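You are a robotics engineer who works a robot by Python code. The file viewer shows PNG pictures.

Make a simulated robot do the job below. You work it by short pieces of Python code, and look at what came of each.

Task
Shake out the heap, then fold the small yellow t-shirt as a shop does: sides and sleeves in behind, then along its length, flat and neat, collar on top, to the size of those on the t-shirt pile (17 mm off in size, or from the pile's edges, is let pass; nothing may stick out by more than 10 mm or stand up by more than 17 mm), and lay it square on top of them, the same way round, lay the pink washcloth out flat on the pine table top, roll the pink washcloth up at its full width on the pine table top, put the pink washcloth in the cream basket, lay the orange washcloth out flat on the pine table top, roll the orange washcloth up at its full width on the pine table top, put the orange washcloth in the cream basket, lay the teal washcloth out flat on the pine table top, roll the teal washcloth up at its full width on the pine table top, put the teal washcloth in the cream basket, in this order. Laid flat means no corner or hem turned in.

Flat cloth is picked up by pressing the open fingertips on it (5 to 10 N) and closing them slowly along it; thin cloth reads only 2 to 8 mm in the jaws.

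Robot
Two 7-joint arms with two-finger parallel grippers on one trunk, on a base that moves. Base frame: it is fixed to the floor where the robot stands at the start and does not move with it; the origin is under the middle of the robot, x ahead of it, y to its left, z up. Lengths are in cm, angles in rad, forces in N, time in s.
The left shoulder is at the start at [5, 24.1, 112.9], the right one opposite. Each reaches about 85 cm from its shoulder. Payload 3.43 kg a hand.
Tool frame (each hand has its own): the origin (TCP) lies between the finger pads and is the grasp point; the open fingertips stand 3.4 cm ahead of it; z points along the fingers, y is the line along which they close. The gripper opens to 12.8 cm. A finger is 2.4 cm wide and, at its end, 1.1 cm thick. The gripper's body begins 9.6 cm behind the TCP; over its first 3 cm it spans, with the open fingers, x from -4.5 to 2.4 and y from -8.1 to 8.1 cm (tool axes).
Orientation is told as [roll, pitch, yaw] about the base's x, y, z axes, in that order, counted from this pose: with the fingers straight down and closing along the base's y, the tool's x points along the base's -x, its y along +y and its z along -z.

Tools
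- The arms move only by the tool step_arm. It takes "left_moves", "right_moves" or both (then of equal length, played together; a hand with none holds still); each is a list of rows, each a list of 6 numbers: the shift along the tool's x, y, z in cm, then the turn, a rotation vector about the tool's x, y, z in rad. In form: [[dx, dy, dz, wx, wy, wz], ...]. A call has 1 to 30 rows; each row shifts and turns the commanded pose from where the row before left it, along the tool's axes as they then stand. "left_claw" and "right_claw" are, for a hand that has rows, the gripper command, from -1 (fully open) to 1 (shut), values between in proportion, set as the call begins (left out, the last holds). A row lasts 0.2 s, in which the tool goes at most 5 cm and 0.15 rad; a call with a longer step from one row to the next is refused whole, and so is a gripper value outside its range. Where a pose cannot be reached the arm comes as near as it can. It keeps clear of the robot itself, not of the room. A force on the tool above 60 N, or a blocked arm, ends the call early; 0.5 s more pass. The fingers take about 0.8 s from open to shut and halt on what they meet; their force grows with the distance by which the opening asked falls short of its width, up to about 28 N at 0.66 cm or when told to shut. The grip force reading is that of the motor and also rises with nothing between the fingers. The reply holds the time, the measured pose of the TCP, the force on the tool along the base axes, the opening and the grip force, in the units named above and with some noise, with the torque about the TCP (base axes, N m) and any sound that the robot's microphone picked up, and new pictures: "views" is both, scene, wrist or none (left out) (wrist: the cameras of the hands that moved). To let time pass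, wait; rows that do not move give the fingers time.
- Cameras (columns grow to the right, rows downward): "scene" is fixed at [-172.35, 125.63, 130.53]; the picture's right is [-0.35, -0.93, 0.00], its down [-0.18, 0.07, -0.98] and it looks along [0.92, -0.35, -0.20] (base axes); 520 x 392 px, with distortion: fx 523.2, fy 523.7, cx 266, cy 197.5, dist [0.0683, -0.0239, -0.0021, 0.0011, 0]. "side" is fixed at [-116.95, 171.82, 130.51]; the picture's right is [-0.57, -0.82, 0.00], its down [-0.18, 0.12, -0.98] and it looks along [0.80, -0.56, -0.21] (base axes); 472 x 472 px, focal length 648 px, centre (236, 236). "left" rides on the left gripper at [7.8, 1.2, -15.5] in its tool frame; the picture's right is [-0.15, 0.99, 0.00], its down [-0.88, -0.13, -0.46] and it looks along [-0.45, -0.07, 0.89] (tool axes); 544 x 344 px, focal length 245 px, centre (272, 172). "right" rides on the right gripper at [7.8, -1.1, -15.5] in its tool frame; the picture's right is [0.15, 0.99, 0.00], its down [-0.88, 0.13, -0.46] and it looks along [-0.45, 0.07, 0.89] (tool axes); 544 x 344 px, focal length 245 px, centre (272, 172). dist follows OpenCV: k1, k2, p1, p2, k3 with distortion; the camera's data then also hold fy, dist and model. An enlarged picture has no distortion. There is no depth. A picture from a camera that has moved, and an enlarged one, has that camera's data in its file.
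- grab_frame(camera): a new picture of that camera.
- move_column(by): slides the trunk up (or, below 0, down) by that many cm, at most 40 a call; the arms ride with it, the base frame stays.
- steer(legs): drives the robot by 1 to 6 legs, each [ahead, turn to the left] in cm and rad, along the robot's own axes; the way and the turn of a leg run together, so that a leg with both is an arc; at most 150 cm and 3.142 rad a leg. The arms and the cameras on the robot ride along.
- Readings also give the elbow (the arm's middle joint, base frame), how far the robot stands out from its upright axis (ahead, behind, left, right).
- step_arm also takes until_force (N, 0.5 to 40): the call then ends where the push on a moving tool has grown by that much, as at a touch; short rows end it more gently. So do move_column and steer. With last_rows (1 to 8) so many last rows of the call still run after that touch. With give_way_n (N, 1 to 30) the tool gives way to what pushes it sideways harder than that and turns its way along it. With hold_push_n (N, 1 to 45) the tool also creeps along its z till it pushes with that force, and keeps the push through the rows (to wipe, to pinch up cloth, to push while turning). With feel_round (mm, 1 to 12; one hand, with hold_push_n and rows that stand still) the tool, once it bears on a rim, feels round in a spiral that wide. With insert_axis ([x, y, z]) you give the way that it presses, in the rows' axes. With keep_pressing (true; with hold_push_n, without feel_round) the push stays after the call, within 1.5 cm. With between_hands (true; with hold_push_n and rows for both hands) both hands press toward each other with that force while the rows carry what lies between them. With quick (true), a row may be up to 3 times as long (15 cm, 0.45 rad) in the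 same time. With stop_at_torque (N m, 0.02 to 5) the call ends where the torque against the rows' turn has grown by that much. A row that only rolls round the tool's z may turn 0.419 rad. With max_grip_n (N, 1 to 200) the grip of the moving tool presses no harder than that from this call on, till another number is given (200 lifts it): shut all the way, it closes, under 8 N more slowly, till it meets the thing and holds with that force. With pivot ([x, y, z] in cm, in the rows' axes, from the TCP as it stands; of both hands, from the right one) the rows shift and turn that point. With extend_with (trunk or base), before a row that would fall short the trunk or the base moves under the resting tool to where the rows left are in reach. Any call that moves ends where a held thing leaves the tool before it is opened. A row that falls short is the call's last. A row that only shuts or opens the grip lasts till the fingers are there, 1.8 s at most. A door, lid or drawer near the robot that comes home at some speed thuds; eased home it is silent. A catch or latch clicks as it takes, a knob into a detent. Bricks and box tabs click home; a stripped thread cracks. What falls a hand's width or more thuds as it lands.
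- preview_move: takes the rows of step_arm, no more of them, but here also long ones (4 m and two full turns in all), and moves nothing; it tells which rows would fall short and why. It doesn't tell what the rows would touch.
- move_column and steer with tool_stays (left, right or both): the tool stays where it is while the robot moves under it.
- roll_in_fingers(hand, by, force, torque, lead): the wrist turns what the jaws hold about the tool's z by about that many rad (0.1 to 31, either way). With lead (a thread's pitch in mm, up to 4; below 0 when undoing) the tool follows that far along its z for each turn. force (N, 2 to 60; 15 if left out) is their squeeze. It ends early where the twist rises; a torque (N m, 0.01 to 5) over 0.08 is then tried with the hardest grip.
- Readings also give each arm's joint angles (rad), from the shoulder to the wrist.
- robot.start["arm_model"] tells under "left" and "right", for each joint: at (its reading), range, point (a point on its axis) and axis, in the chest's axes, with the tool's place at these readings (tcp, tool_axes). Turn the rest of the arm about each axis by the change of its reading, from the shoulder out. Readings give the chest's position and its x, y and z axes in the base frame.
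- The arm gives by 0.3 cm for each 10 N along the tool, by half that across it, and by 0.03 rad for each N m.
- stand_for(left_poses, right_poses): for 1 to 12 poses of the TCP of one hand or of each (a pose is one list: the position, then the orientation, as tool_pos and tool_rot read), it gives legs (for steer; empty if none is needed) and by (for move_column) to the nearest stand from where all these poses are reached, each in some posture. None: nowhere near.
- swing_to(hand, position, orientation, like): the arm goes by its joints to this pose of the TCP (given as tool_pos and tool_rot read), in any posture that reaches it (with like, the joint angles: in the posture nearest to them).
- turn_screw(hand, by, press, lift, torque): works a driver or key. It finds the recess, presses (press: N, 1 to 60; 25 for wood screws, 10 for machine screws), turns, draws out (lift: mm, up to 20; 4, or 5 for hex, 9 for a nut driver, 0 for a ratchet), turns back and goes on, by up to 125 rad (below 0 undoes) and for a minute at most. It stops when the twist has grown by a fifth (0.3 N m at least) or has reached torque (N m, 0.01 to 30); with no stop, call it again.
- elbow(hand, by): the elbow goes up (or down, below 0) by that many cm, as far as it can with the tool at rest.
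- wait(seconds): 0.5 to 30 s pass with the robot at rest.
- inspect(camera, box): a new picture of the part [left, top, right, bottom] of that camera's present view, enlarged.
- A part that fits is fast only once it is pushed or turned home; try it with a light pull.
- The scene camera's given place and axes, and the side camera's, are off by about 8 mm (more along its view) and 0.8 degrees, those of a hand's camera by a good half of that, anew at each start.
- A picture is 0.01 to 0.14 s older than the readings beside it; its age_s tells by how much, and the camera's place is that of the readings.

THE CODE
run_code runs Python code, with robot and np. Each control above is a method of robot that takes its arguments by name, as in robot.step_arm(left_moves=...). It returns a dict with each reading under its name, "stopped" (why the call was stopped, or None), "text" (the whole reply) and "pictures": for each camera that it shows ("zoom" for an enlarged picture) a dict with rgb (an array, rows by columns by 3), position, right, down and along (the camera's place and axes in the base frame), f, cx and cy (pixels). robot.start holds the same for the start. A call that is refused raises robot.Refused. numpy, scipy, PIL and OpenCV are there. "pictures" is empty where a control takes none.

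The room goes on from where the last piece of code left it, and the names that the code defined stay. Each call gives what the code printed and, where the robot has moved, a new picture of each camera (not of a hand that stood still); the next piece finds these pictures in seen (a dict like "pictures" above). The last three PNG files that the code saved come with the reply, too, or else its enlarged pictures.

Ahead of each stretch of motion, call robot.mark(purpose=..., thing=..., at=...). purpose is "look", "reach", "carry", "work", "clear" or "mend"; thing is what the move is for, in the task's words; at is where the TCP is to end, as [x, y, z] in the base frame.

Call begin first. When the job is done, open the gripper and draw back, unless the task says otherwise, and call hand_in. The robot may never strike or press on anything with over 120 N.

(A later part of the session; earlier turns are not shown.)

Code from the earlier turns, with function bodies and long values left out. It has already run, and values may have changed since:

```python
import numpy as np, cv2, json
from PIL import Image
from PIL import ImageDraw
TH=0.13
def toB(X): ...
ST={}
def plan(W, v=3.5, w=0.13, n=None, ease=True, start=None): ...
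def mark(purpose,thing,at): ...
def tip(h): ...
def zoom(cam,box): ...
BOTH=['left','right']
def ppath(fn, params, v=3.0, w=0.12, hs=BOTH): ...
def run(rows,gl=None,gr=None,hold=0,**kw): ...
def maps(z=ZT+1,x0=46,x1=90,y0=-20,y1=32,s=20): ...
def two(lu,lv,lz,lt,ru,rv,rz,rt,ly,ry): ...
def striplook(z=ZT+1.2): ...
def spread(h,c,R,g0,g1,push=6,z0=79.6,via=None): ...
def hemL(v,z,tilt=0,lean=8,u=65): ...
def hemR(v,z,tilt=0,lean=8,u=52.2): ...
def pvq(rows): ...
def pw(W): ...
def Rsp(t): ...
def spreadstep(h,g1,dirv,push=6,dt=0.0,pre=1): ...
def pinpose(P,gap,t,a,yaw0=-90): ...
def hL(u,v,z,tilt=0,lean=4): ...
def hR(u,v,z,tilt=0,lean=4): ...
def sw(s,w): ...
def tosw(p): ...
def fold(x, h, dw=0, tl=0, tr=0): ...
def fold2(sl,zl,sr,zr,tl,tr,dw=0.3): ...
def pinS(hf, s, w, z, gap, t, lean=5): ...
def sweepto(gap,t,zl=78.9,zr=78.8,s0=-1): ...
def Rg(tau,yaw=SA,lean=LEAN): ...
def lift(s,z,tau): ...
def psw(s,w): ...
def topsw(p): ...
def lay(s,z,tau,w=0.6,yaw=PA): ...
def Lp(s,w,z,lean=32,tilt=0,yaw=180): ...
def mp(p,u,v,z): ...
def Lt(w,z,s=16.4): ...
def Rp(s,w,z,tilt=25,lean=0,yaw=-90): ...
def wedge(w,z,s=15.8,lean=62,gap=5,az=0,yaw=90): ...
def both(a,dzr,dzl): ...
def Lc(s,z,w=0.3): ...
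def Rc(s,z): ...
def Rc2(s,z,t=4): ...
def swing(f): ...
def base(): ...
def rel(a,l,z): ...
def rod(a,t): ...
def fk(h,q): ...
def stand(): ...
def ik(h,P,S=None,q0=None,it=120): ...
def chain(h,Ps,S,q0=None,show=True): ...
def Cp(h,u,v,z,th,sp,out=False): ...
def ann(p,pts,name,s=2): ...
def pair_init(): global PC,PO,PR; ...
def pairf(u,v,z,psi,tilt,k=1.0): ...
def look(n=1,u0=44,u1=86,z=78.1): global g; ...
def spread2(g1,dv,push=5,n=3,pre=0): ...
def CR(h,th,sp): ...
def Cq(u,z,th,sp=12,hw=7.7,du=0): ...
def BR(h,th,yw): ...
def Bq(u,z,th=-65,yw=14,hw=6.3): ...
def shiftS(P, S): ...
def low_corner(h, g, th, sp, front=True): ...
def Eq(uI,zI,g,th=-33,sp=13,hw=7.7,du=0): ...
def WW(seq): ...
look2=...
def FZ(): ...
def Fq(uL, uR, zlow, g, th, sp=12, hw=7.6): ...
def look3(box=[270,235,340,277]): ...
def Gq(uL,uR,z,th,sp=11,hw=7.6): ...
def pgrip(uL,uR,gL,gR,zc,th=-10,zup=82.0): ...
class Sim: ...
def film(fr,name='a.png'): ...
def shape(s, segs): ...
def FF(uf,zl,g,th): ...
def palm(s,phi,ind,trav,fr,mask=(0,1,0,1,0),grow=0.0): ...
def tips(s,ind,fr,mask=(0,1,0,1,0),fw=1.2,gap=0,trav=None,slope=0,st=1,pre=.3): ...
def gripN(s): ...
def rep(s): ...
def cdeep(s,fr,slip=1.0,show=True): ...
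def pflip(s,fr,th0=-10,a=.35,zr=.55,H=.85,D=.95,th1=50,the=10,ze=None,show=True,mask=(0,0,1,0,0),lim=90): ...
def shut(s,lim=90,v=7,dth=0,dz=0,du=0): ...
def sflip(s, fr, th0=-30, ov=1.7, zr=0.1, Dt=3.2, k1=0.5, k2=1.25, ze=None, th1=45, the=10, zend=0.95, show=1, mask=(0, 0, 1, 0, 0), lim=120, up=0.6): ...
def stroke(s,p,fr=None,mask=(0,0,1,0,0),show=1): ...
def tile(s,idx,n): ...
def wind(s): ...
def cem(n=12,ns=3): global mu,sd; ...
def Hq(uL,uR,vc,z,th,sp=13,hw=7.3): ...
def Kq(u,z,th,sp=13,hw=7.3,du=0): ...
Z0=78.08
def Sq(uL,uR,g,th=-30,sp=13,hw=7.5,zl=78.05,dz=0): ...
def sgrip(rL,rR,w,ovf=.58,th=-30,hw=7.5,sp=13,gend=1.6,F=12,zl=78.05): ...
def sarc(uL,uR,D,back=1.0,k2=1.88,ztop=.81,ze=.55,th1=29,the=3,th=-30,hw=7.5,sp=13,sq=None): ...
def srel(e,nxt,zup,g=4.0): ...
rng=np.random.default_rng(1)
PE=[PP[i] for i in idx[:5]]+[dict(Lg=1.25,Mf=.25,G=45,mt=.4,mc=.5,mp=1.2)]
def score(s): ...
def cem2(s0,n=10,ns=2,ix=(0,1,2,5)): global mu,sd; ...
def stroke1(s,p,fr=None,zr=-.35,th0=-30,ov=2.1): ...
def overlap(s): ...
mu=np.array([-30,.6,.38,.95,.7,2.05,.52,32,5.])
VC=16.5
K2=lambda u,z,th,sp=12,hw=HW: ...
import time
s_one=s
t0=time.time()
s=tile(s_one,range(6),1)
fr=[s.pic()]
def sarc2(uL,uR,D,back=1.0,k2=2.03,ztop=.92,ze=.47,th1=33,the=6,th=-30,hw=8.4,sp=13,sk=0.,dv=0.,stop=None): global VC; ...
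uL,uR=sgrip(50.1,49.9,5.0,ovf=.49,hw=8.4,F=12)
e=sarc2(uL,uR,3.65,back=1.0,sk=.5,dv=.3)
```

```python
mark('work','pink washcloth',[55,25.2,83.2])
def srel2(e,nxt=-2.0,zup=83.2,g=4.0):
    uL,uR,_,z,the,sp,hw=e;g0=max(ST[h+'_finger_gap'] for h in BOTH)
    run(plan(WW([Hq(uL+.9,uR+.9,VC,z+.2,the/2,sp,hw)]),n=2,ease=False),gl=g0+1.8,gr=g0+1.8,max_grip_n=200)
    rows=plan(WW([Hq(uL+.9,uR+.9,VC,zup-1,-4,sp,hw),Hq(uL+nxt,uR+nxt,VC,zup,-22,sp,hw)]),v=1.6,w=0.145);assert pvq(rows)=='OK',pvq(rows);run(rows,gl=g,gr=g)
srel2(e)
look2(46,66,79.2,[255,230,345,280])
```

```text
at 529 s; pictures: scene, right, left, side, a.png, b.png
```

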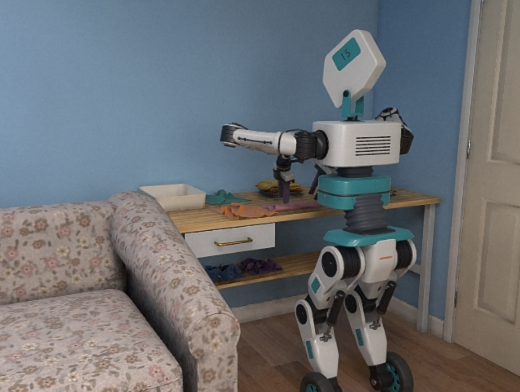

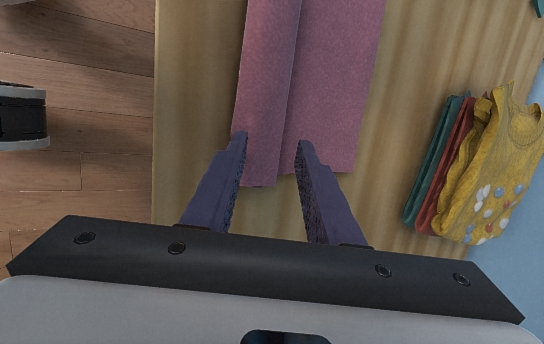

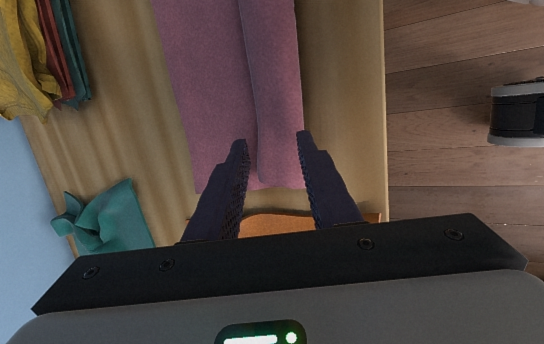

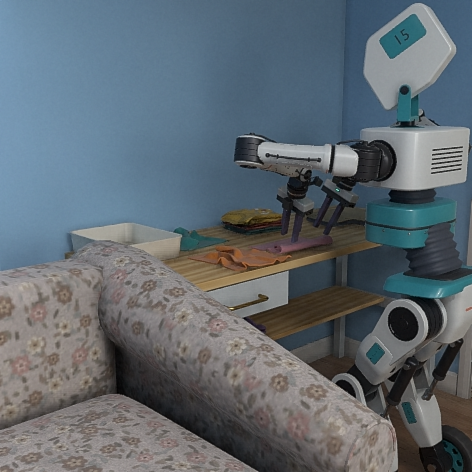

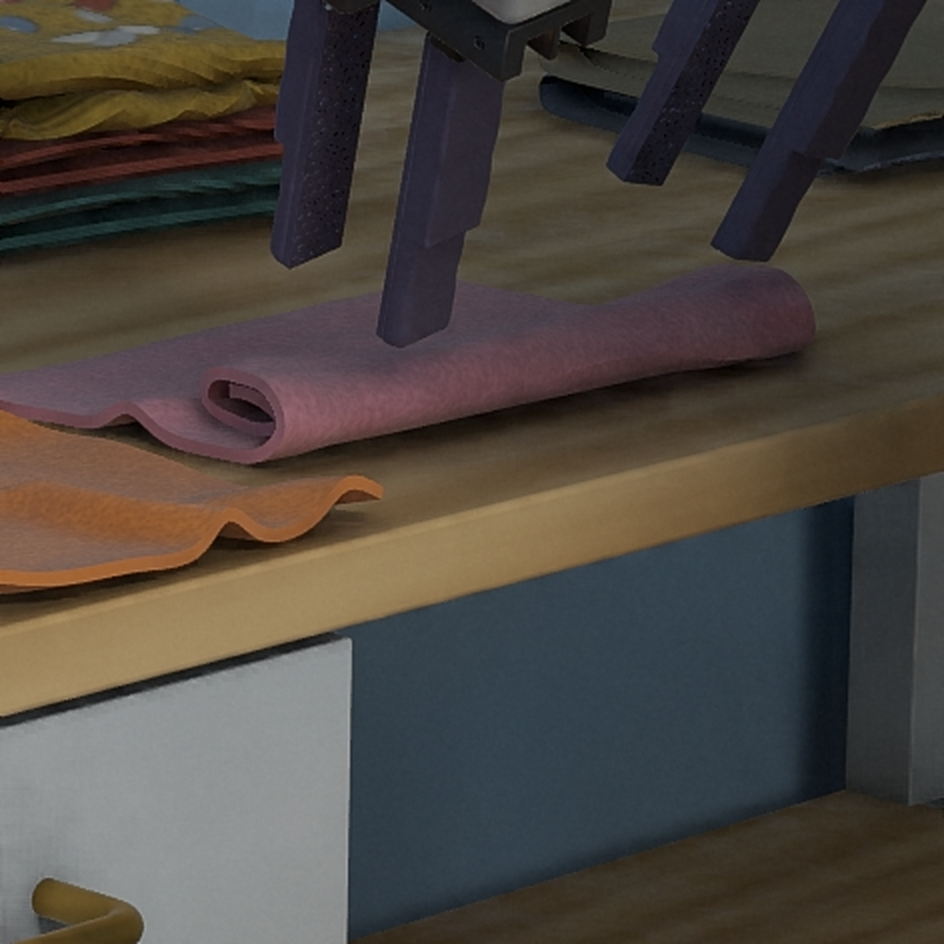

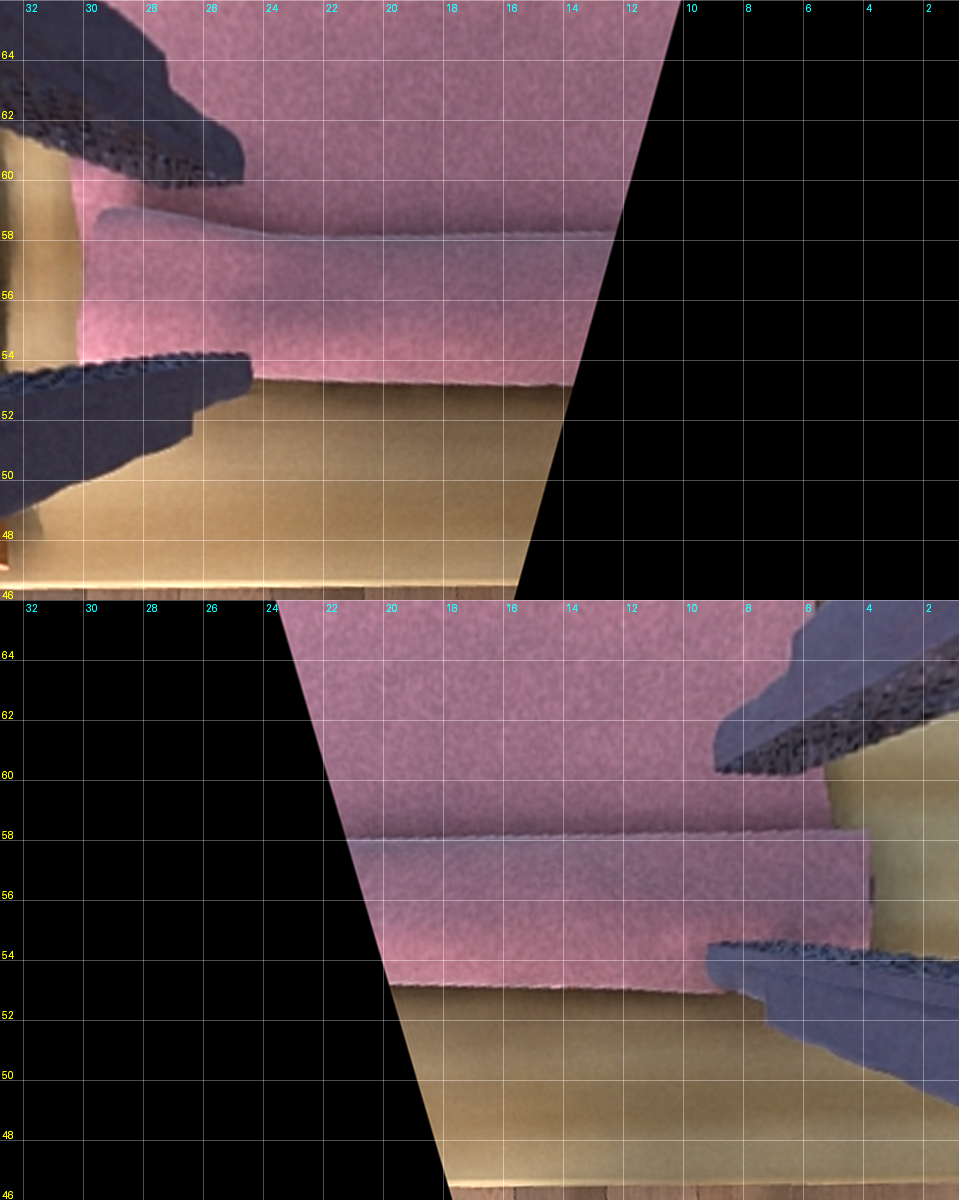

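```python
mark('work','pink washcloth',[59.0,25.6,79.9])
uL,uR=sgrip(53.5,52.9,5.1,ovf=.5,hw=8.4,F=12)
look3([255,230,345,280])
```

```text
grip [[-1.1, 1.1], [0.0, 0.6], [1.0, 2.5], [4.2, 3.5]] [0.99, 0.67]
at 535 s; pictures: scene, right, left, side, a.png, b.png
```

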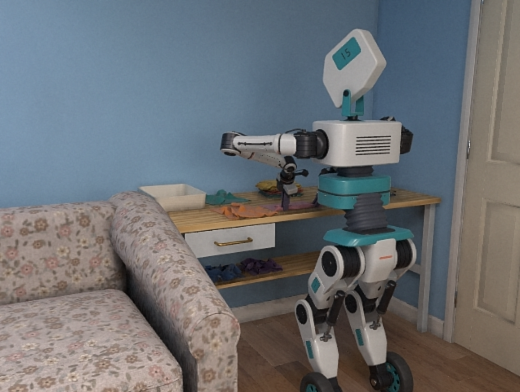

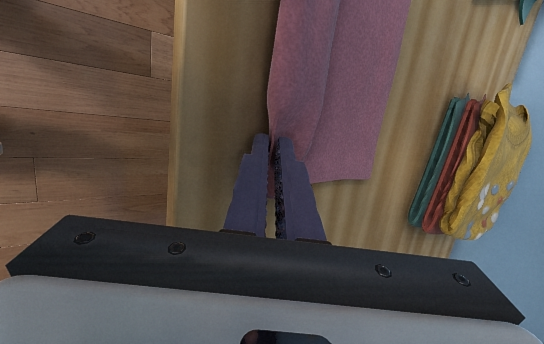

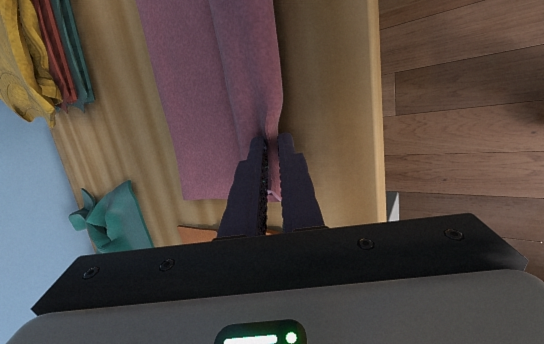

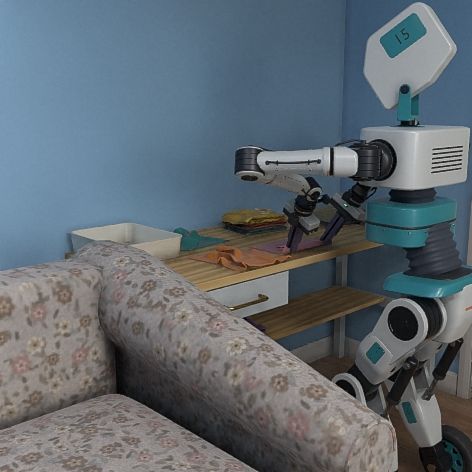

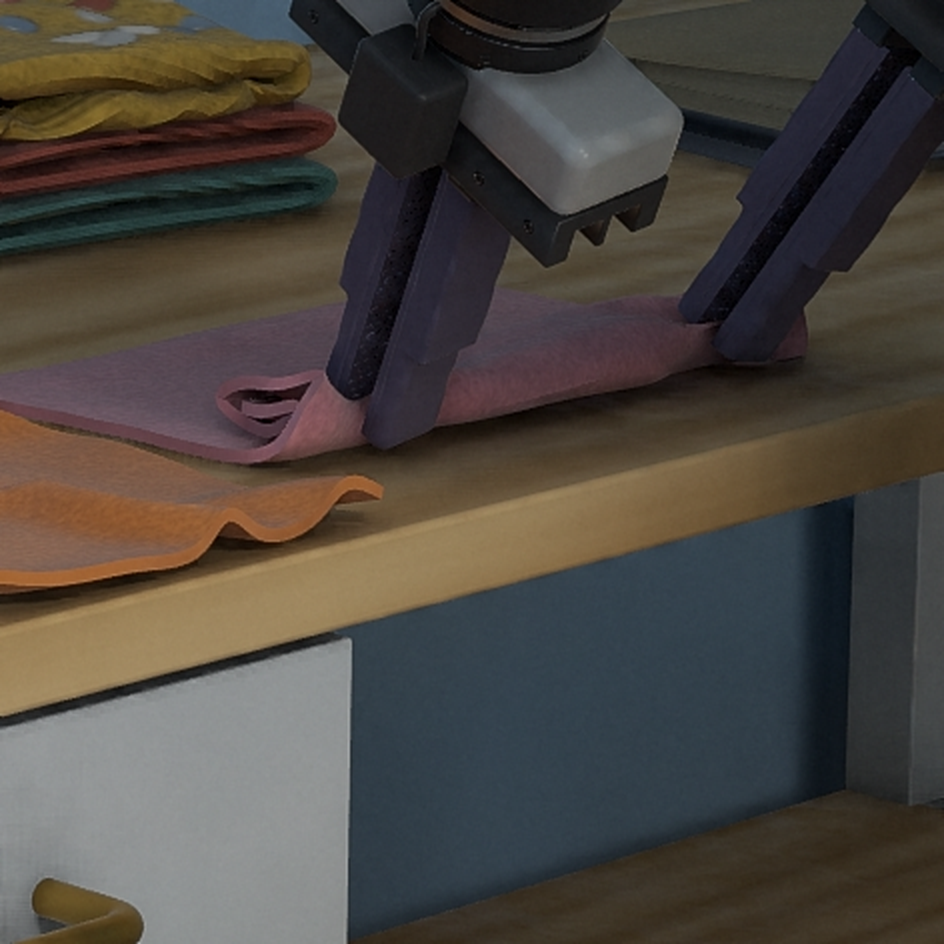

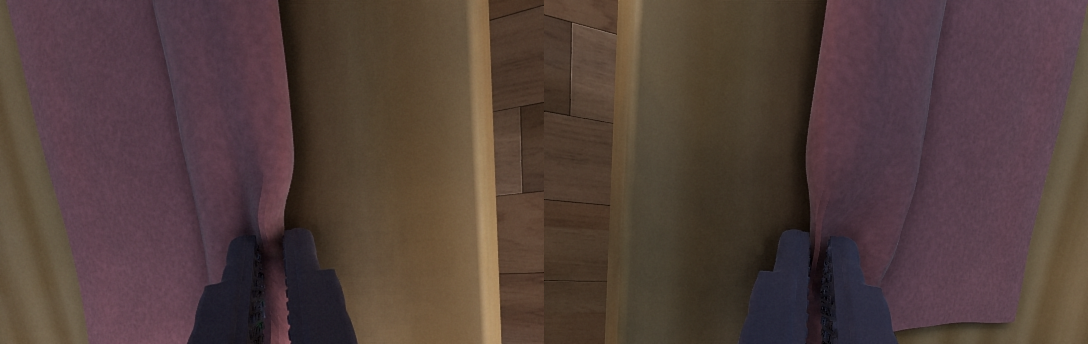

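```python
e=sarc2(uL,uR,3.8,back=1.5,ze=.52,sk=.8,dv=.4);print(e)
look3([255,230,345,280])
```

```text
arc 15 [6.4, 3.6] [0.67, 0.48]
[60.089, 60.288999999999994, 17.2, 80.056, 6, 13, 8.4]
at 539 s; pictures: scene, right, left, side, a.png, b.png
```

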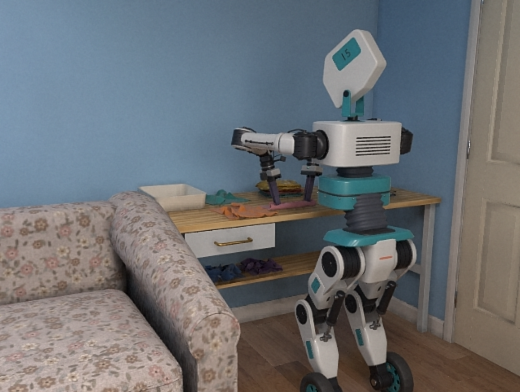

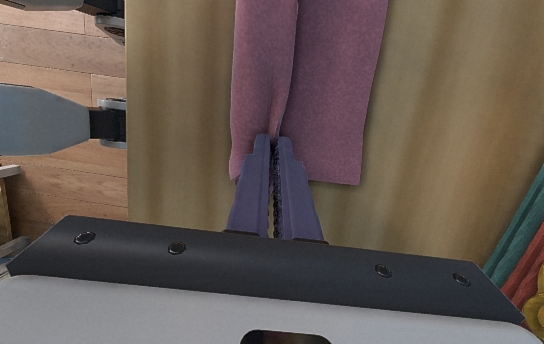

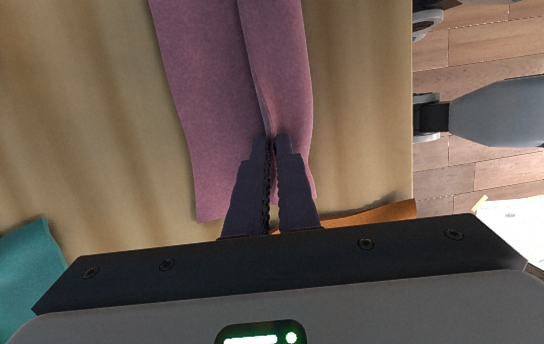

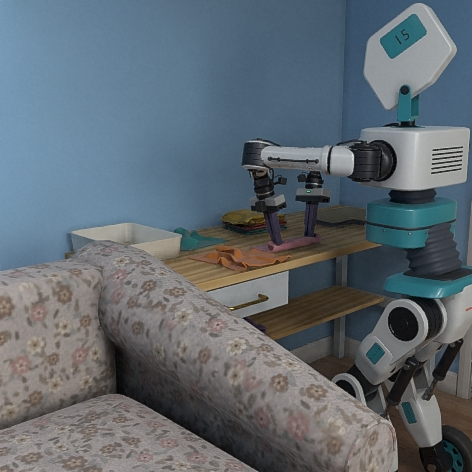

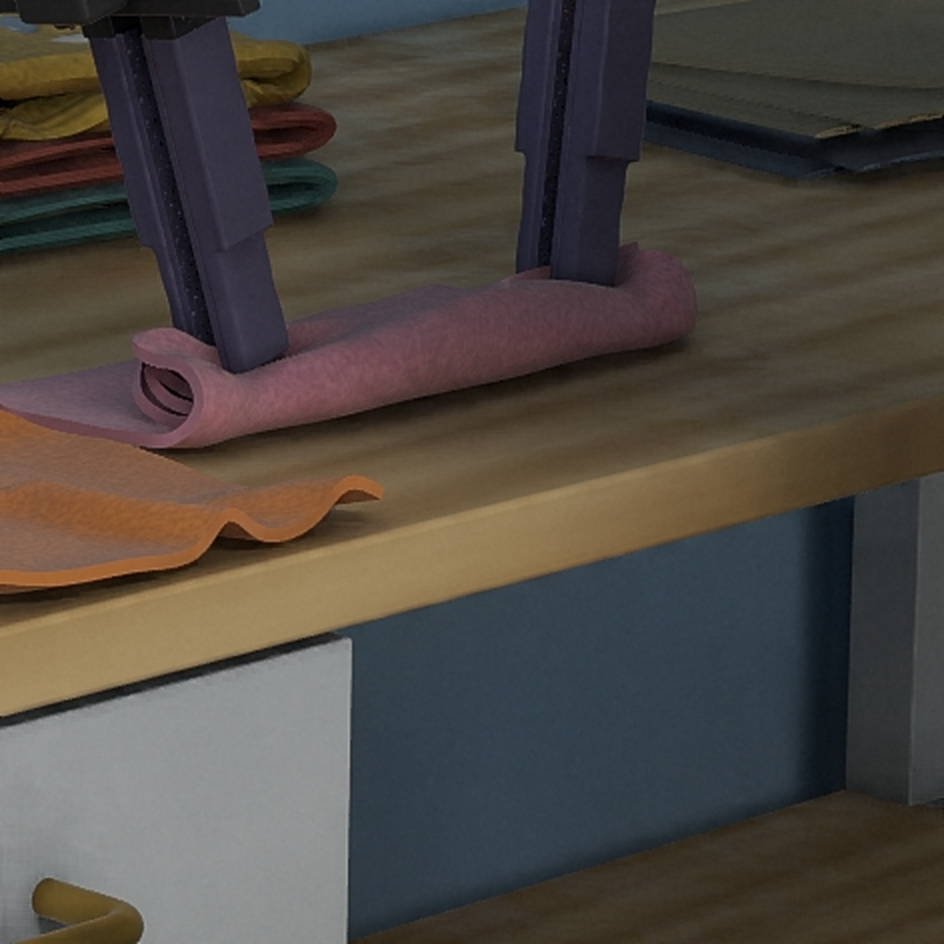

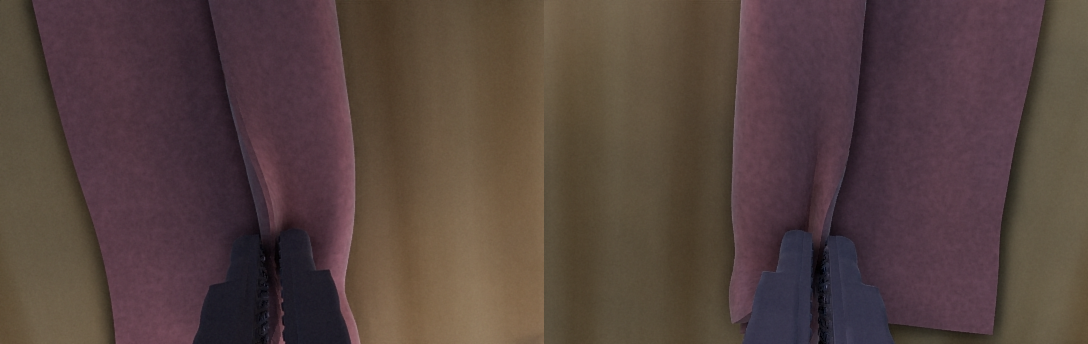

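```python
mark('work','pink washcloth',[58,25.6,83.4])
srel2(e,zup=83.5,g=4.2)
look2(50,70,79.4,[255,230,345,280])
```

```text
at 542 s; pictures: scene, right, left, side, a.png, b.png
```

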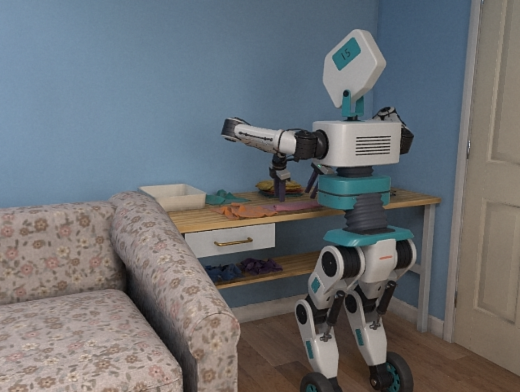

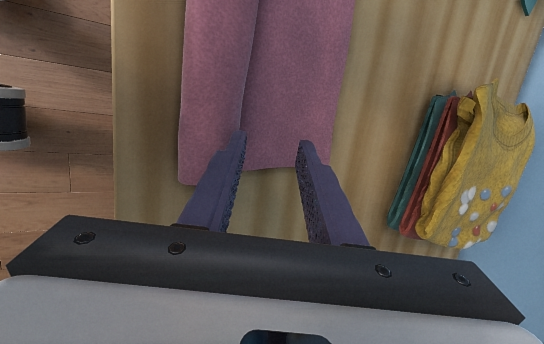

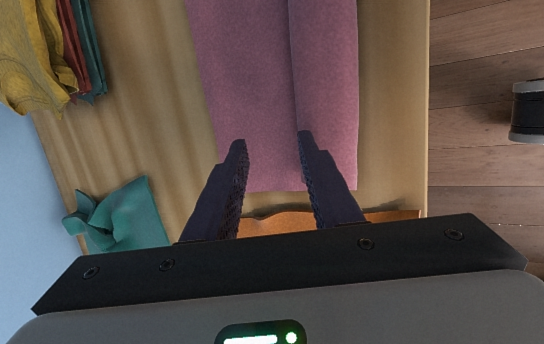

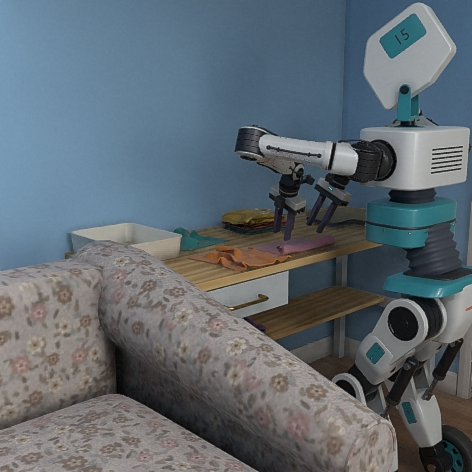

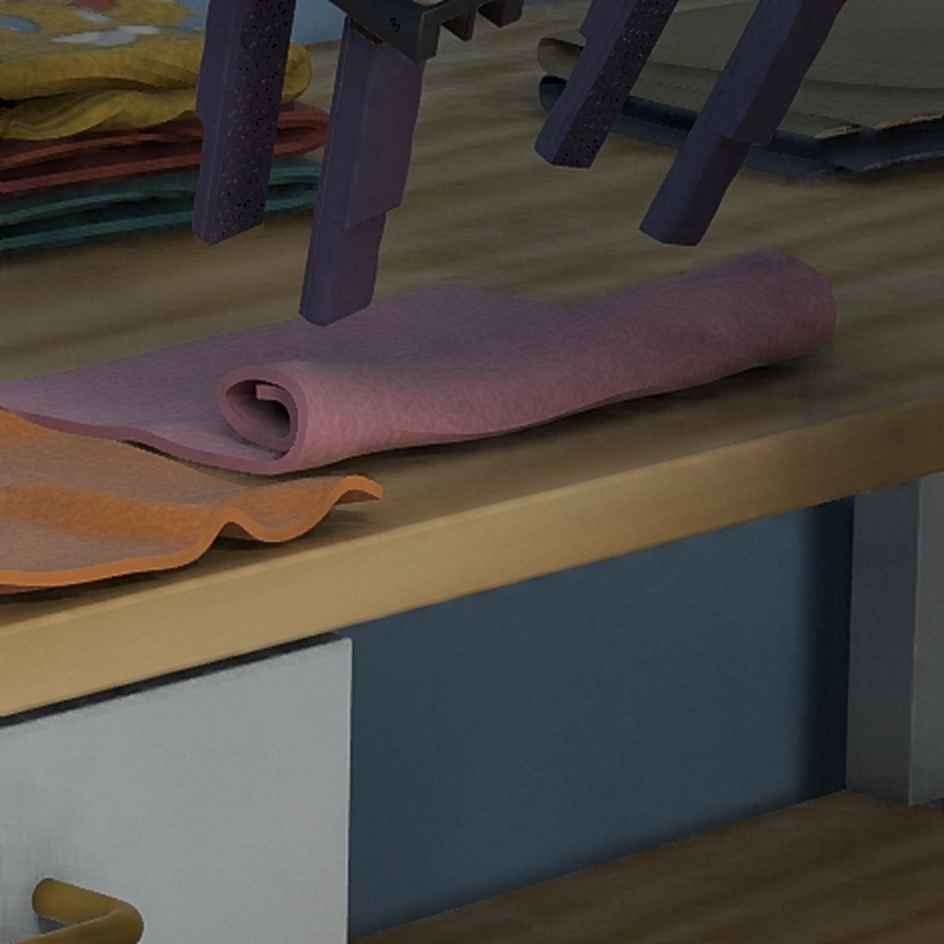

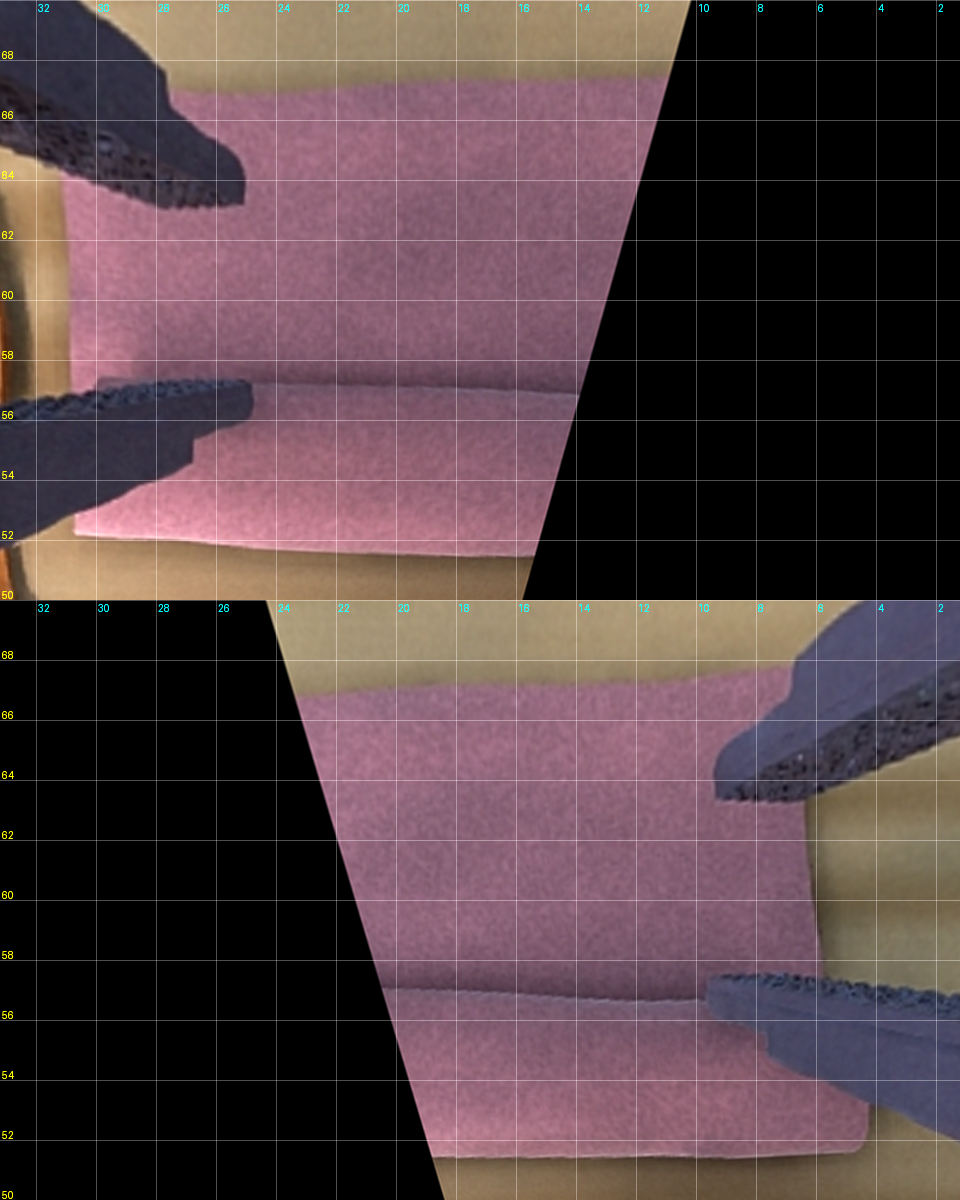

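```python
def prof(v,uc,name='c.png',box=[255,230,345,280],du=9,cam='side'):
    P=zoom(cam,box);s_=60;us=np.linspace(uc+du,uc-du,2*du*s_);zs=np.linspace(84,76,8*s_)
    U,Z=np.meshgrid(us,zs);pts=np.stack([U,U*0+v,Z],-1).reshape(-1,3);c,s2=np.cos(TH),np.sin(TH)
    B=np.stack([c*pts[:,0]-s2*pts[:,1],s2*pts[:,0]+c*pts[:,1],pts[:,2]],1)-np.array(P['position'])
    d=B@np.array(P['along']);x=P['cx']+P['f']*(B@np.array(P['right']))/d;y=P['cy']+P['f']*(B@np.array(P['down']))/d
    import cv2
    I=cv2.remap(P['rgb'],x.reshape(U.shape).astype(np.float32),y.reshape(U.shape).astype(np.float32),cv2.INTER_LINEAR);I=Image.fromarray(np.clip(I*1.7,0,255).astype(np.uint8));dr=ImageDraw.Draw(I)
    for u in range(int(uc-du),int(uc+du)+1): xx=(uc+du-u)*s_;dr.line([xx,0,xx,8],fill='yellow');dr.text((xx+2,8),str(u),fill='yellow')
    for z in range(76,85): yy=(84-z)*s_;dr.line([0,yy,8,yy],fill='yellow');dr.text((10,yy),str(z),fill='yellow')
    I.save(name)
print(toB([54,30,78]))
prof(30.5,56)
```

```text
[49.66 36.75 78.  ]
at 542 s; pictures: c.png
```

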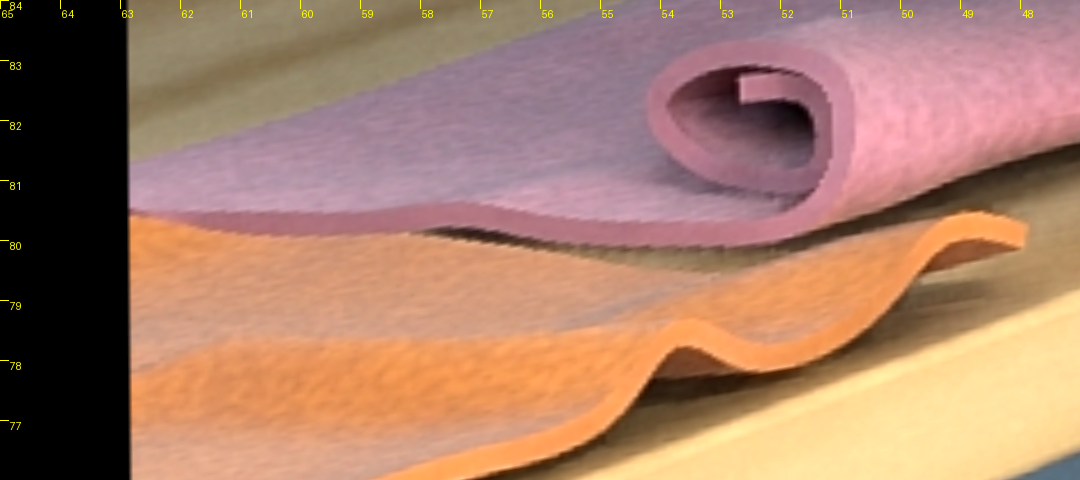

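```python
def rgrip(s,w,ovf=.5,th=-30,r=None,lim=150):
    s.fw=1.1;r=s.box(2)[0] if r is None else r;t=np.radians(-th);ov=ovf*w;g=(ov+1)/np.cos(t)+0*r;cu=r+ov-(ov+1)/2;cz=.05+(g/2+1.1)*np.sin(t)
    s.put((cu-.3,cz+2.5,g,th));s.move((cu,cz,g,th),v=14);shut(s,lim=lim,v=10,dz=-np.sin(t)/2*.85)
def rarc(s,D,back=1.,k2=2.03,ztop=.92,ze=.47,th1=33,the=6,fr=None):
    u,z,g,th=s.f.T.copy();a=u-back;k1=.58
    s.move((a+.03*D,z+.45*(ztop*D-z),g,th+14),(a+.2*D,z+.8*(ztop*D-z),g,(th+th1)/2+5),(a+k1*D,ztop*D,g,th1),v=10)
    if fr is not None: fr.append(s.pic())
    s.move((a+(k1+.62*(k2-k1))*D,(.7*ztop+.3*ze)*D,g,.7*th1+.3*the),(a+k2*D,ze*D,g,the),v=10);s.rest(.1)
    if fr is not None: fr.append(s.pic())
def rrel(s,fr=None,T=.7):
    u,z,g,th=s.f.T.copy();s.move((u+.9,z+.2,g+1.8,th/2),(u+.9,z+.8,4.1,0),(u+.9,z+2.8,4.1,-4),v=8);s.put((0,20,0,0));s.rest(T)
    if fr is not None: fr.append(s.pic())
def obs(s):
    r,f,h=s.box(2);tail=s.X[2::s.S,-1].real;return np.stack([f-r,h,tail-(r+f)/2,s.turns()[:,2]],1)
n=24
PP=[dict(Lg=rng.uniform(1.25,1.75),Mf=np.exp(rng.uniform(np.log(.04),np.log(.9))),G=np.exp(rng.uniform(np.log(60),np.log(250))),mt=rng.uniform(.25,.6),mc=rng.uniform(.25,.9),mp=rng.uniform(1,1.4)) for i in range(n)]
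t0=time.time();s=Sim(PP);s.t=.38;shape(s,[(2.9,0),(2.3,190),(2.2,0),(3.6,170),(18.5,0)]);s.rest(.6);O=[obs(s)]
rgrip(s,5.0,.49);rarc(s,3.65);rrel(s);O.append(obs(s))
rgrip(s,5.1,.5);rarc(s,3.8,back=1.5,ze=.52);Oh=obs(s);rrel(s);O.append(obs(s));print(time.time()-t0)
for i in np.argsort([p['Mf'] for p in PP]): print(i,np.round([PP[i][k] for k in ['Lg','Mf','mt','mc']],2),*[o[i].round(1) for o in O],Oh[i,2].round(1))
sA=s
```

```text
25.642329931259155
3 [1.7  0.05 0.46 0.4 ] [ 4.3  3.  18.8  1. ] [ 5.4  2.9 16.2  1. ] [ 5.6  2.8 16.1  1. ] 12.8
8 [1.27 0.05 0.44 0.82] [ 4.7  2.2 18.4  1. ] [ 4.7  2.2 18.4  1. ] [ 4.9  2.2 18.   1. ] 14.4
2 [1.41 0.06 0.52 0.77] [ 4.6  2.5 18.2  1. ] [ 4.7  2.5 18.7  1. ] [ 5.1  2.4 17.7  1. ] 14.7
13 [1.32 0.06 0.42 0.59] [ 4.7  2.3 18.4  1. ] [ 4.7  2.3 18.3  1. ] [ 5.1  2.2 17.2  1. ] 14.2
7 [1.46 0.07 0.33 0.65] [ 4.6  2.5 18.1  1. ] [ 4.9  2.5 17.8  1. ] [ 5.3  2.4 16.6  1. ] 13.7
4 [1.74 0.08 0.5  0.82] [ 4.1  3.  19.1  1. ] [ 4.8  3.  17.2  1. ] [ 5.1  3.  17.5  1. ] 13.5
20 [1.36 0.1  0.41 0.67] [ 4.7  2.4 18.1  1. ] [ 5.   2.4 17.6  1. ] [ 5.2  2.3 17.1  1. ] 13.6
5 [1.25 0.12 0.39 0.42] [ 4.8  2.2 18.1  1. ] [ 4.7  2.3 17.2  1.1] [ 5.5  2.  16.1  1. ] 13.7
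9 [1.46 0.15 0.38 0.56] [ 4.6  2.5 18.1  1. ] [ 4.9  2.5 17.3  1. ] [ 5.3  2.5 16.4  1. ] 13.2
15 [1.51 0.16 0.41 0.65] [ 4.5  2.6 18.1  1. ] [ 4.8  2.6 17.7  1. ] [ 5.2  2.6 16.5  1. ] 13.8
18 [1.66 0.3  0.32 0.76] [ 4.3  2.9 18.2  1. ] [ 4.9  2.9 16.7  1. ] [ 5.3  2.8 15.9  1. ] 12.6
19 [1.4  0.32 0.31 0.81] [ 4.7  2.4 18.   1. ] [ 4.8  2.7 14.4  1.5] [ 5.2  2.5 11.1  1.6] 10.2
12 [1.25 0.38 0.47 0.35] [ 4.8  2.1 18.   1. ] [ 4.6  2.3 14.7  1.6] [ 5.2  2.7 10.2  2. ] 10.4
21 [1.75 0.38 0.37 0.85] [ 4.2  3.  18.4  1. ] [ 4.7  3.  16.9  1. ] [ 5.   3.1 16.5  1. ] 13.2
16 [1.55 0.4  0.45 0.84] [ 4.5  2.7 18.   1. ] [ 4.7  2.8 17.6  1. ] [ 5.2  2.7 16.3  1. ] 13.6
11 [1.68 0.41 0.35 0.61] [ 4.4  2.9 18.1  1. ] [ 4.8  3.  16.9  1. ] [ 5.2  2.9 16.   1. ] 12.8
17 [1.33 0.44 0.36 0.38] [ 4.7  2.3 18.   1. ] [ 4.8  2.4 14.   1.6] [ 4.8  2.8 10.3  2. ] 10.0
23 [1.68 0.48 0.48 0.5 ] [ 4.4  2.9 18.1  1. ] [ 4.9  3.  16.7  1. ] [ 5.3  3.  15.6  1. ] 12.7
10 [1.66 0.52 0.6  0.51] [ 4.4  2.9 18.   1. ] [ 4.8  3.  16.9  1. ] [ 4.8  3.5 14.4  1.3] 13.0
22 [1.62 0.55 0.48 0.81] [ 4.4  2.8 18.   1. ] [ 4.7  2.9 17.2  1. ] [ 5.1  3.1 13.2  1.5] 13.2
1 [1.42 0.62 0.32 0.46] [ 4.6  2.5 18.   1. ] [ 5.   2.6 13.9  1.5] [5.1 2.9 9.7 2. ] 9.7
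0 [1.61 0.82 0.58 0.69] [ 4.4  2.7 18.   1. ] [ 4.7  3.  14.1  1.5] [ 5.4  3.  10.4  1.6] 9.9
14 [1.68 0.85 0.41 0.4 ] [ 4.4  2.8 18.   1. ] [ 4.7  3.2 16.7  1. ] [ 5.1  3.1 12.5  1.5] 12.6
6 [1.47 0.88 0.29 0.29] [ 4.6  2.5 17.9  1. ] [ 4.8  2.7 14.   1.5] [5.8 2.6 9.6 1.6] 9.9
at 542 s; pictures: none, as the robot has not moved
```

```python
n=48
PP=[]
for i in range(n):
    Lg=rng.uniform(1.4,1.7);PP.append(dict(Lg=Lg,Mf=Lg**3*rng.uniform(.1,.2),G=np.exp(rng.uniform(np.log(60),np.log(250))),mt=rng.uniform(.25,.6),mc=rng.uniform(.35,1.),mp=rng.uniform(1,1.4)))
t0=time.time();s=Sim(PP);s.t=.38;shape(s,[(2.9,0),(2.3,190),(2.5,0),(3.7,170),(18.1,0)]);s.rest(.4);O=[obs(s)]
rgrip(s,5.0,.49);rarc(s,3.65);rrel(s,T=.6);O.append(obs(s))
rgrip(s,5.1,.5);rarc(s,3.8,back=1.5,ze=.52);Oh=obs(s);rrel(s,T=.6);O.append(obs(s));print(time.time()-t0)
real=np.array([[5,2.6,17.5,1],[5,3,13.8,1.45],[5.4,3.4,13.05,1.45]]);err=sum((((o-r_)*[1,1.5,.6,2])**2).sum(1) for o,r_ in zip(O,real))
for i in np.argsort(err)[:14]: print(i,err[i].round(1),np.round([PP[i][k] for k in ['Lg','Mf','mt','mc']],2),*[o[i].round(1) for o in O],Oh[i,2].round(1))
sA=s;errA=err
```

```text
43.89692306518555
39 1.9 [1.47 0.49 0.59 0.62] [ 4.8  2.5 17.5  1. ] [ 4.7  2.8 14.3  1.5] [ 4.8  2.8 14.   1.5] 14.0
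31 2.0 [1.62 0.72 0.42 0.54] [ 4.7  2.8 17.5  1. ] [ 4.6  3.1 14.1  1.5] [ 5.   3.  11.4  1.6] 10.2
19 2.2 [1.56 0.62 0.35 0.96] [ 4.7  2.7 17.5  1. ] [ 4.7  3.  14.1  1.5] [ 5.1  2.9 11.2  1.6] 10.4
3 2.5 [1.57 0.61 0.48 0.59] [ 4.7  2.7 17.5  1. ] [ 4.7  3.  14.1  1.5] [ 5.1  2.8 11.1  1.6] 10.3
38 2.7 [1.66 0.74 0.55 0.62] [ 4.6  2.8 17.5  1. ] [ 4.6  3.2 14.1  1.5] [ 5.   3.1 10.9  1.6] 10.0
22 3.2 [1.63 0.73 0.56 0.47] [ 4.7  2.8 17.5  1. ] [ 4.8  3.1 13.9  1.5] [ 5.2  2.9 10.5  1.6] 9.8
21 3.3 [1.42 0.34 0.55 0.8 ] [ 4.9  2.4 17.5  1. ] [ 4.8  2.7 14.1  1.5] [ 5.5  2.5 11.3  1.6] 9.9
35 3.6 [1.64 0.6  0.47 0.54] [ 4.6  2.8 17.5  1. ] [ 4.9  2.9 16.2  1. ] [ 5.4  3.  12.2  1.5] 12.3
5 3.6 [1.69 0.59 0.37 0.36] [ 4.6  2.9 17.5  1. ] [ 5.   3.  16.4  1. ] [ 5.1  3.5 12.9  1.4] 12.4
37 3.6 [1.7  0.57 0.28 0.65] [ 4.6  2.9 17.5  1. ] [ 5.   3.  16.1  1. ] [ 5.4  3.1 12.1  1.5] 12.1
24 3.8 [1.55 0.5  0.27 0.66] [ 4.7  2.7 17.5  1. ] [ 5.   2.9 13.7  1.5] [ 5.3  2.8 10.3  1.6] 9.8
11 4.1 [1.45 0.52 0.38 0.8 ] [ 4.8  2.5 17.5  1. ] [ 4.8  2.6 13.7  1.5] [ 5.6  2.6 10.6  1.6] 9.4
28 4.2 [1.49 0.41 0.37 0.85] [ 4.8  2.6 17.5  1. ] [ 4.8  2.9 14.1  1.5] [ 5.6  2.6 10.4  1.6] 10.1
30 4.3 [1.68 0.52 0.5  0.64] [ 4.6  2.9 17.5  1. ] [ 4.9  3.  16.7  1. ] [ 5.1  3.3 13.2  1.4] 12.7
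at 542 s; pictures: none, as the robot has not moved
```

```python
PE2=[PP[i] for i in (39,31,19,5,35)]+[dict(Lg=1.55,Mf=.25,G=120,mt=.45,mc=.6,mp=1.2)]
def spiral(s,R0,phis):
    # a fully wound roll; phi: angle of the outer end past the bottom (deg; >0 = up the back)
    Xs=[]
    for ph in phis:
        a=-np.pi/2-np.radians(ph);r=R0;pts=[]
        for i in range(s.N):
            pts.append(r*np.exp(1j*a));da=s.l/r;a-=da;r-=s.t*1.02*da/2/np.pi
        X=np.array(pts[::-1]);X=X-1j*X.imag.min()+1j*s.t/2+4;Xs+= [X]*s.S
    s.X=np.array(Xs);s.reset()
fr=[]
for R0 in (2.1,2.4):
  for ph in (-20,20,50,80,120):
    s=Sim(PE2,S=1);s.t=.38;spiral(s,R0,[ph]*6);s.rest(1.2);fr.append(s.pic())
Image.fromarray(np.vstack(fr)).save('c.png')
```

```text
Traceback (most recent call last):
  File "code224", line 14, in <module>
    s=Sim(PE2,S=1);s.t=.38;spiral(s,R0,[ph]*6);s.rest(1.2);fr.append(s.pic())
                                               ~~~~~~^^^^^
  File "code180", line 54, in rest
    for i in range(int(T/s.dt)): s.step(s.f)
                                 ~~~~~~^^^^^
  File "code180", line 40, in step
    rows=np.nonzero(np.tile(s.mask,s.B))[0];A=s.fing(s.f);Bn=s.fing(f1);s.f=f1;Xr=X[rows]
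                                                                                  ~^^^^^^
IndexError: index 7 is out of bounds for axis 0 with size 6
at 542 s; pictures: none, as the robot has not moved
```

```python
fr=[]
for R0 in (2.0,2.35):
  for ph in (-20,20,50,80,120):
    s=Sim(PE2,S=1);s.t=.38;spiral(s,R0,[ph]*6);s.mask=np.array([1.]);s.rest(1.2);fr.append(s.pic())
Image.fromarray(np.vstack(fr)).save('c.png')
```

```text
at 542 s; pictures: c.png
```

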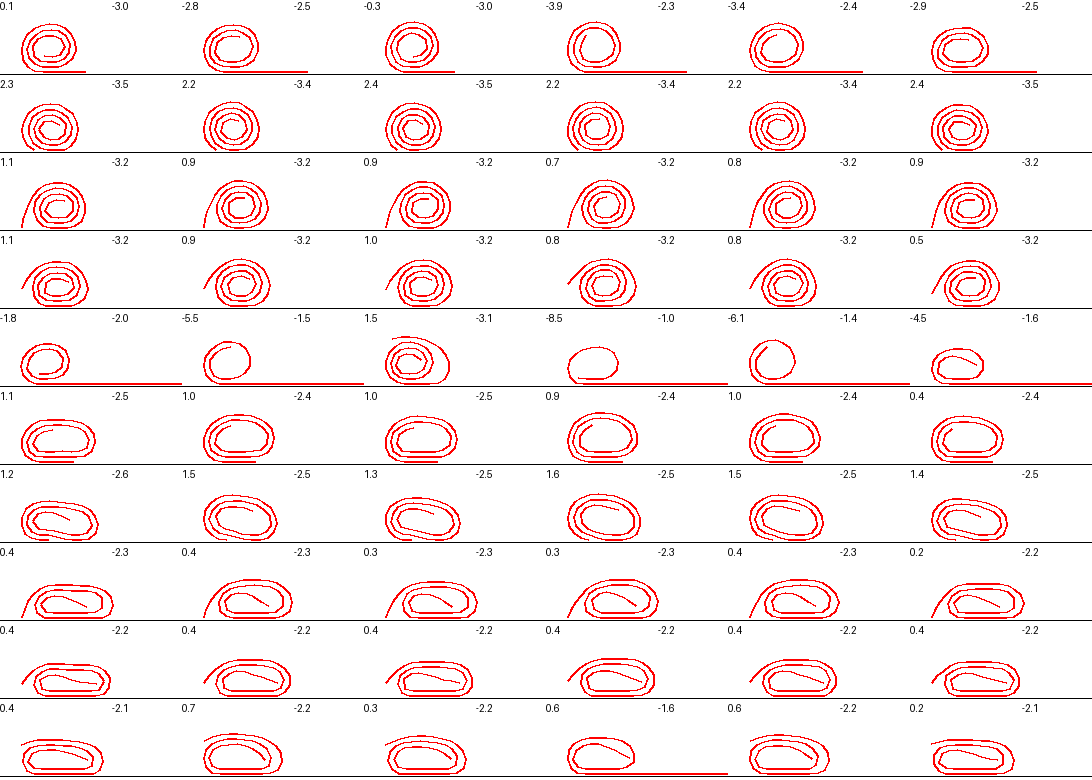

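```python
class Sim2(Sim):
    def __init__(s,P,N=50,Ln=29.5):
        Sim.__init__(s,P,N=N,S=10,Ln=Ln);s.t=.38
    def reset(s):
        Sim.reset(s);s.f=np.tile(np.array([0,20,3,0.]),(2*s.B,1));s.mask=np.array([0,1,0,0,0,0,0,0,1,0.])
    def fing(s,f):
        f=np.repeat(f,5,0);y=np.exp(-1j*np.radians(f[:,3:4]));c=f[:,0:1]+1j*f[:,1:2]
        return [(c+y*sg*(f[:,2:3]/2+s.fw/2),y) for sg in (-1,1)]
    def A(s,f,hand):
        f=np.broadcast_to(np.stack(np.broadcast_arrays(*f),-1),(2*s.B,4)).astype(float).copy()
        if hand is not None: f[1-hand::2]=s.f[1-hand::2]
        return f
    def move(s,*fs,v=9.,hand=None):
        for f in fs:
            f=s.A(f,hand);f0=s.f.copy();d=f-f0
            n=max(60,int((np.hypot(d[:,0],d[:,1])+abs(d[:,2])/2+abs(d[:,3])/40).max()/v/s.dt))
            for i in range(n): s.step(f0+d*(i+1)/n)
    def put(s,f,hand=None): s.f=s.A(f,hand)
    def bx(s,sts=(1,8)):
        o=np.stack([Sim.box(s,k) for k in sts],-1);return o.reshape(3,-1)
    def pic(s,W=13,sc=14):
        I=Image.new('RGB',(int(W*sc)*s.B,int(5.6*sc)),'white');FG=s.fing(s.f)
        for b in range(s.B):
            J=Image.new('RGB',(int(W*sc),I.size[1]),'white');d=ImageDraw.Draw(J);u0=s.X[b*s.S:(b+1)*s.S].real.min()-2.5;P=lambda z:[((x.real-u0)*sc,(5.3-x.imag)*sc) for x in z]
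            for k,col in ((8,(190,235,190)),(1,(235,200,200))):
              for c,y in FG: c,y=c[b*s.S+k,0],y[b*s.S+k,0];d.polygon(P([c+y*p for p in (-s.fw/2,s.fw/2,s.fw/2+9j,-s.fw/2+9j)]),fill=col)
            for st,col in [(8,'green'),(4,'blue'),(1,'red')]: d.line(P(s.X[b*s.S+st]),fill=col,width=2)
            d.line(P([u0,u0+W]),fill='black');d.text((W*sc-70,0),' '.join('%.1f'%x for x in -s.turns()[b][[1,4,8]]),fill='black');d.text((0,0),'%.1f t%.1f'%(u0+2.5,s.X[b*s.S+4,-1].real-u0-2.5),fill='black');I.paste(J,(b*int(W*sc),0))
        return np.array(I)
def clone(s):
    import copy;return copy.deepcopy(s)
PE2=[PP[i] for i in (39,31,19,5,35)]+[dict(Lg=1.6,Mf=.45,G=120,mt=.35,mc=.8,mp=1.2)]
s=Sim2(PE2);shape(s,[(.8,0),(2.9,180),(.8,0),(4.0,180),(1.7,0),(5.0,180),(14.3,0)]);fr=[s.pic()];s.rest(.6);fr.append(s.pic());s15=clone(s)
print(s.bx().round(1))
Image.fromarray(np.vstack(fr)).save('c.png')
```

```text
[[-1.5 -1.5 -1.8 -1.8 -2.  -2.  -1.9 -1.9 -1.8 -1.8 -2.  -2. ]
 [ 3.8  3.8  3.7  3.7  3.5  3.5  3.5  3.5  3.6  3.6  3.4  3.4]
 [ 3.1  3.1  2.8  2.8  2.8  2.8  2.9  2.9  2.9  2.9  2.8  2.8]]
at 542 s; pictures: c.png
```

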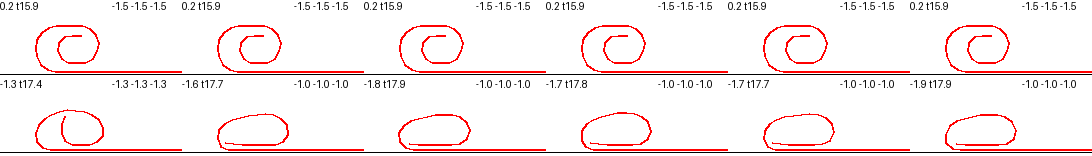

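```python
idx=[39,5,30,35,37,19]
s=Sim2([PP[i] for i in idx]);rows=np.concatenate([np.r_[i*5+np.arange(5),i*5+np.arange(5)[::-1]] for i in idx]);s.X=sA.X[rows].copy();s.reset();s.pp=sA.pp[rows].copy()
s.X-=np.repeat(s.bx()[0][::2],10)[:,None]
s.rest(.3);s15=clone(s);print(s.bx().round(1));fr=[s.pic()]
def tipstroke(s,press,g,off,L,th=0,fr=None,nshow=3):
    r,f,h=s.bx();c=(r+f)/2;u=c+off-(g/2+.55);z=h-press
    s.put((u,h+1,g,th));s.move((u,z,g,th),v=10)
    for k in range(nshow):
        if fr is not None: fr.append(s.pic())
        s.move((u+L*(k+1)/nshow,z,g,th),v=10)
    if fr is not None: fr.append(s.pic())
tipstroke(s,.9,1.6,-.3,12,fr=fr,nshow=4)
s=clone(s15);tipstroke(s,1.3,1.6,-.3,12,fr=fr,nshow=4)
Image.fromarray(np.vstack(fr)).save('c.png')
```

```text
[[ 0.   0.  -1.6 -1.6 -0.8 -0.8  0.   0.   0.   0.  -0.  -0. ]
 [ 4.7  4.7  3.8  3.8  4.1  4.1  5.4  5.4  5.3  5.3  5.   5. ]
 [ 2.8  2.8  3.1  3.1  3.5  3.5  3.1  3.1  3.2  3.2  2.9  2.9]]
at 542 s; pictures: c.png
```

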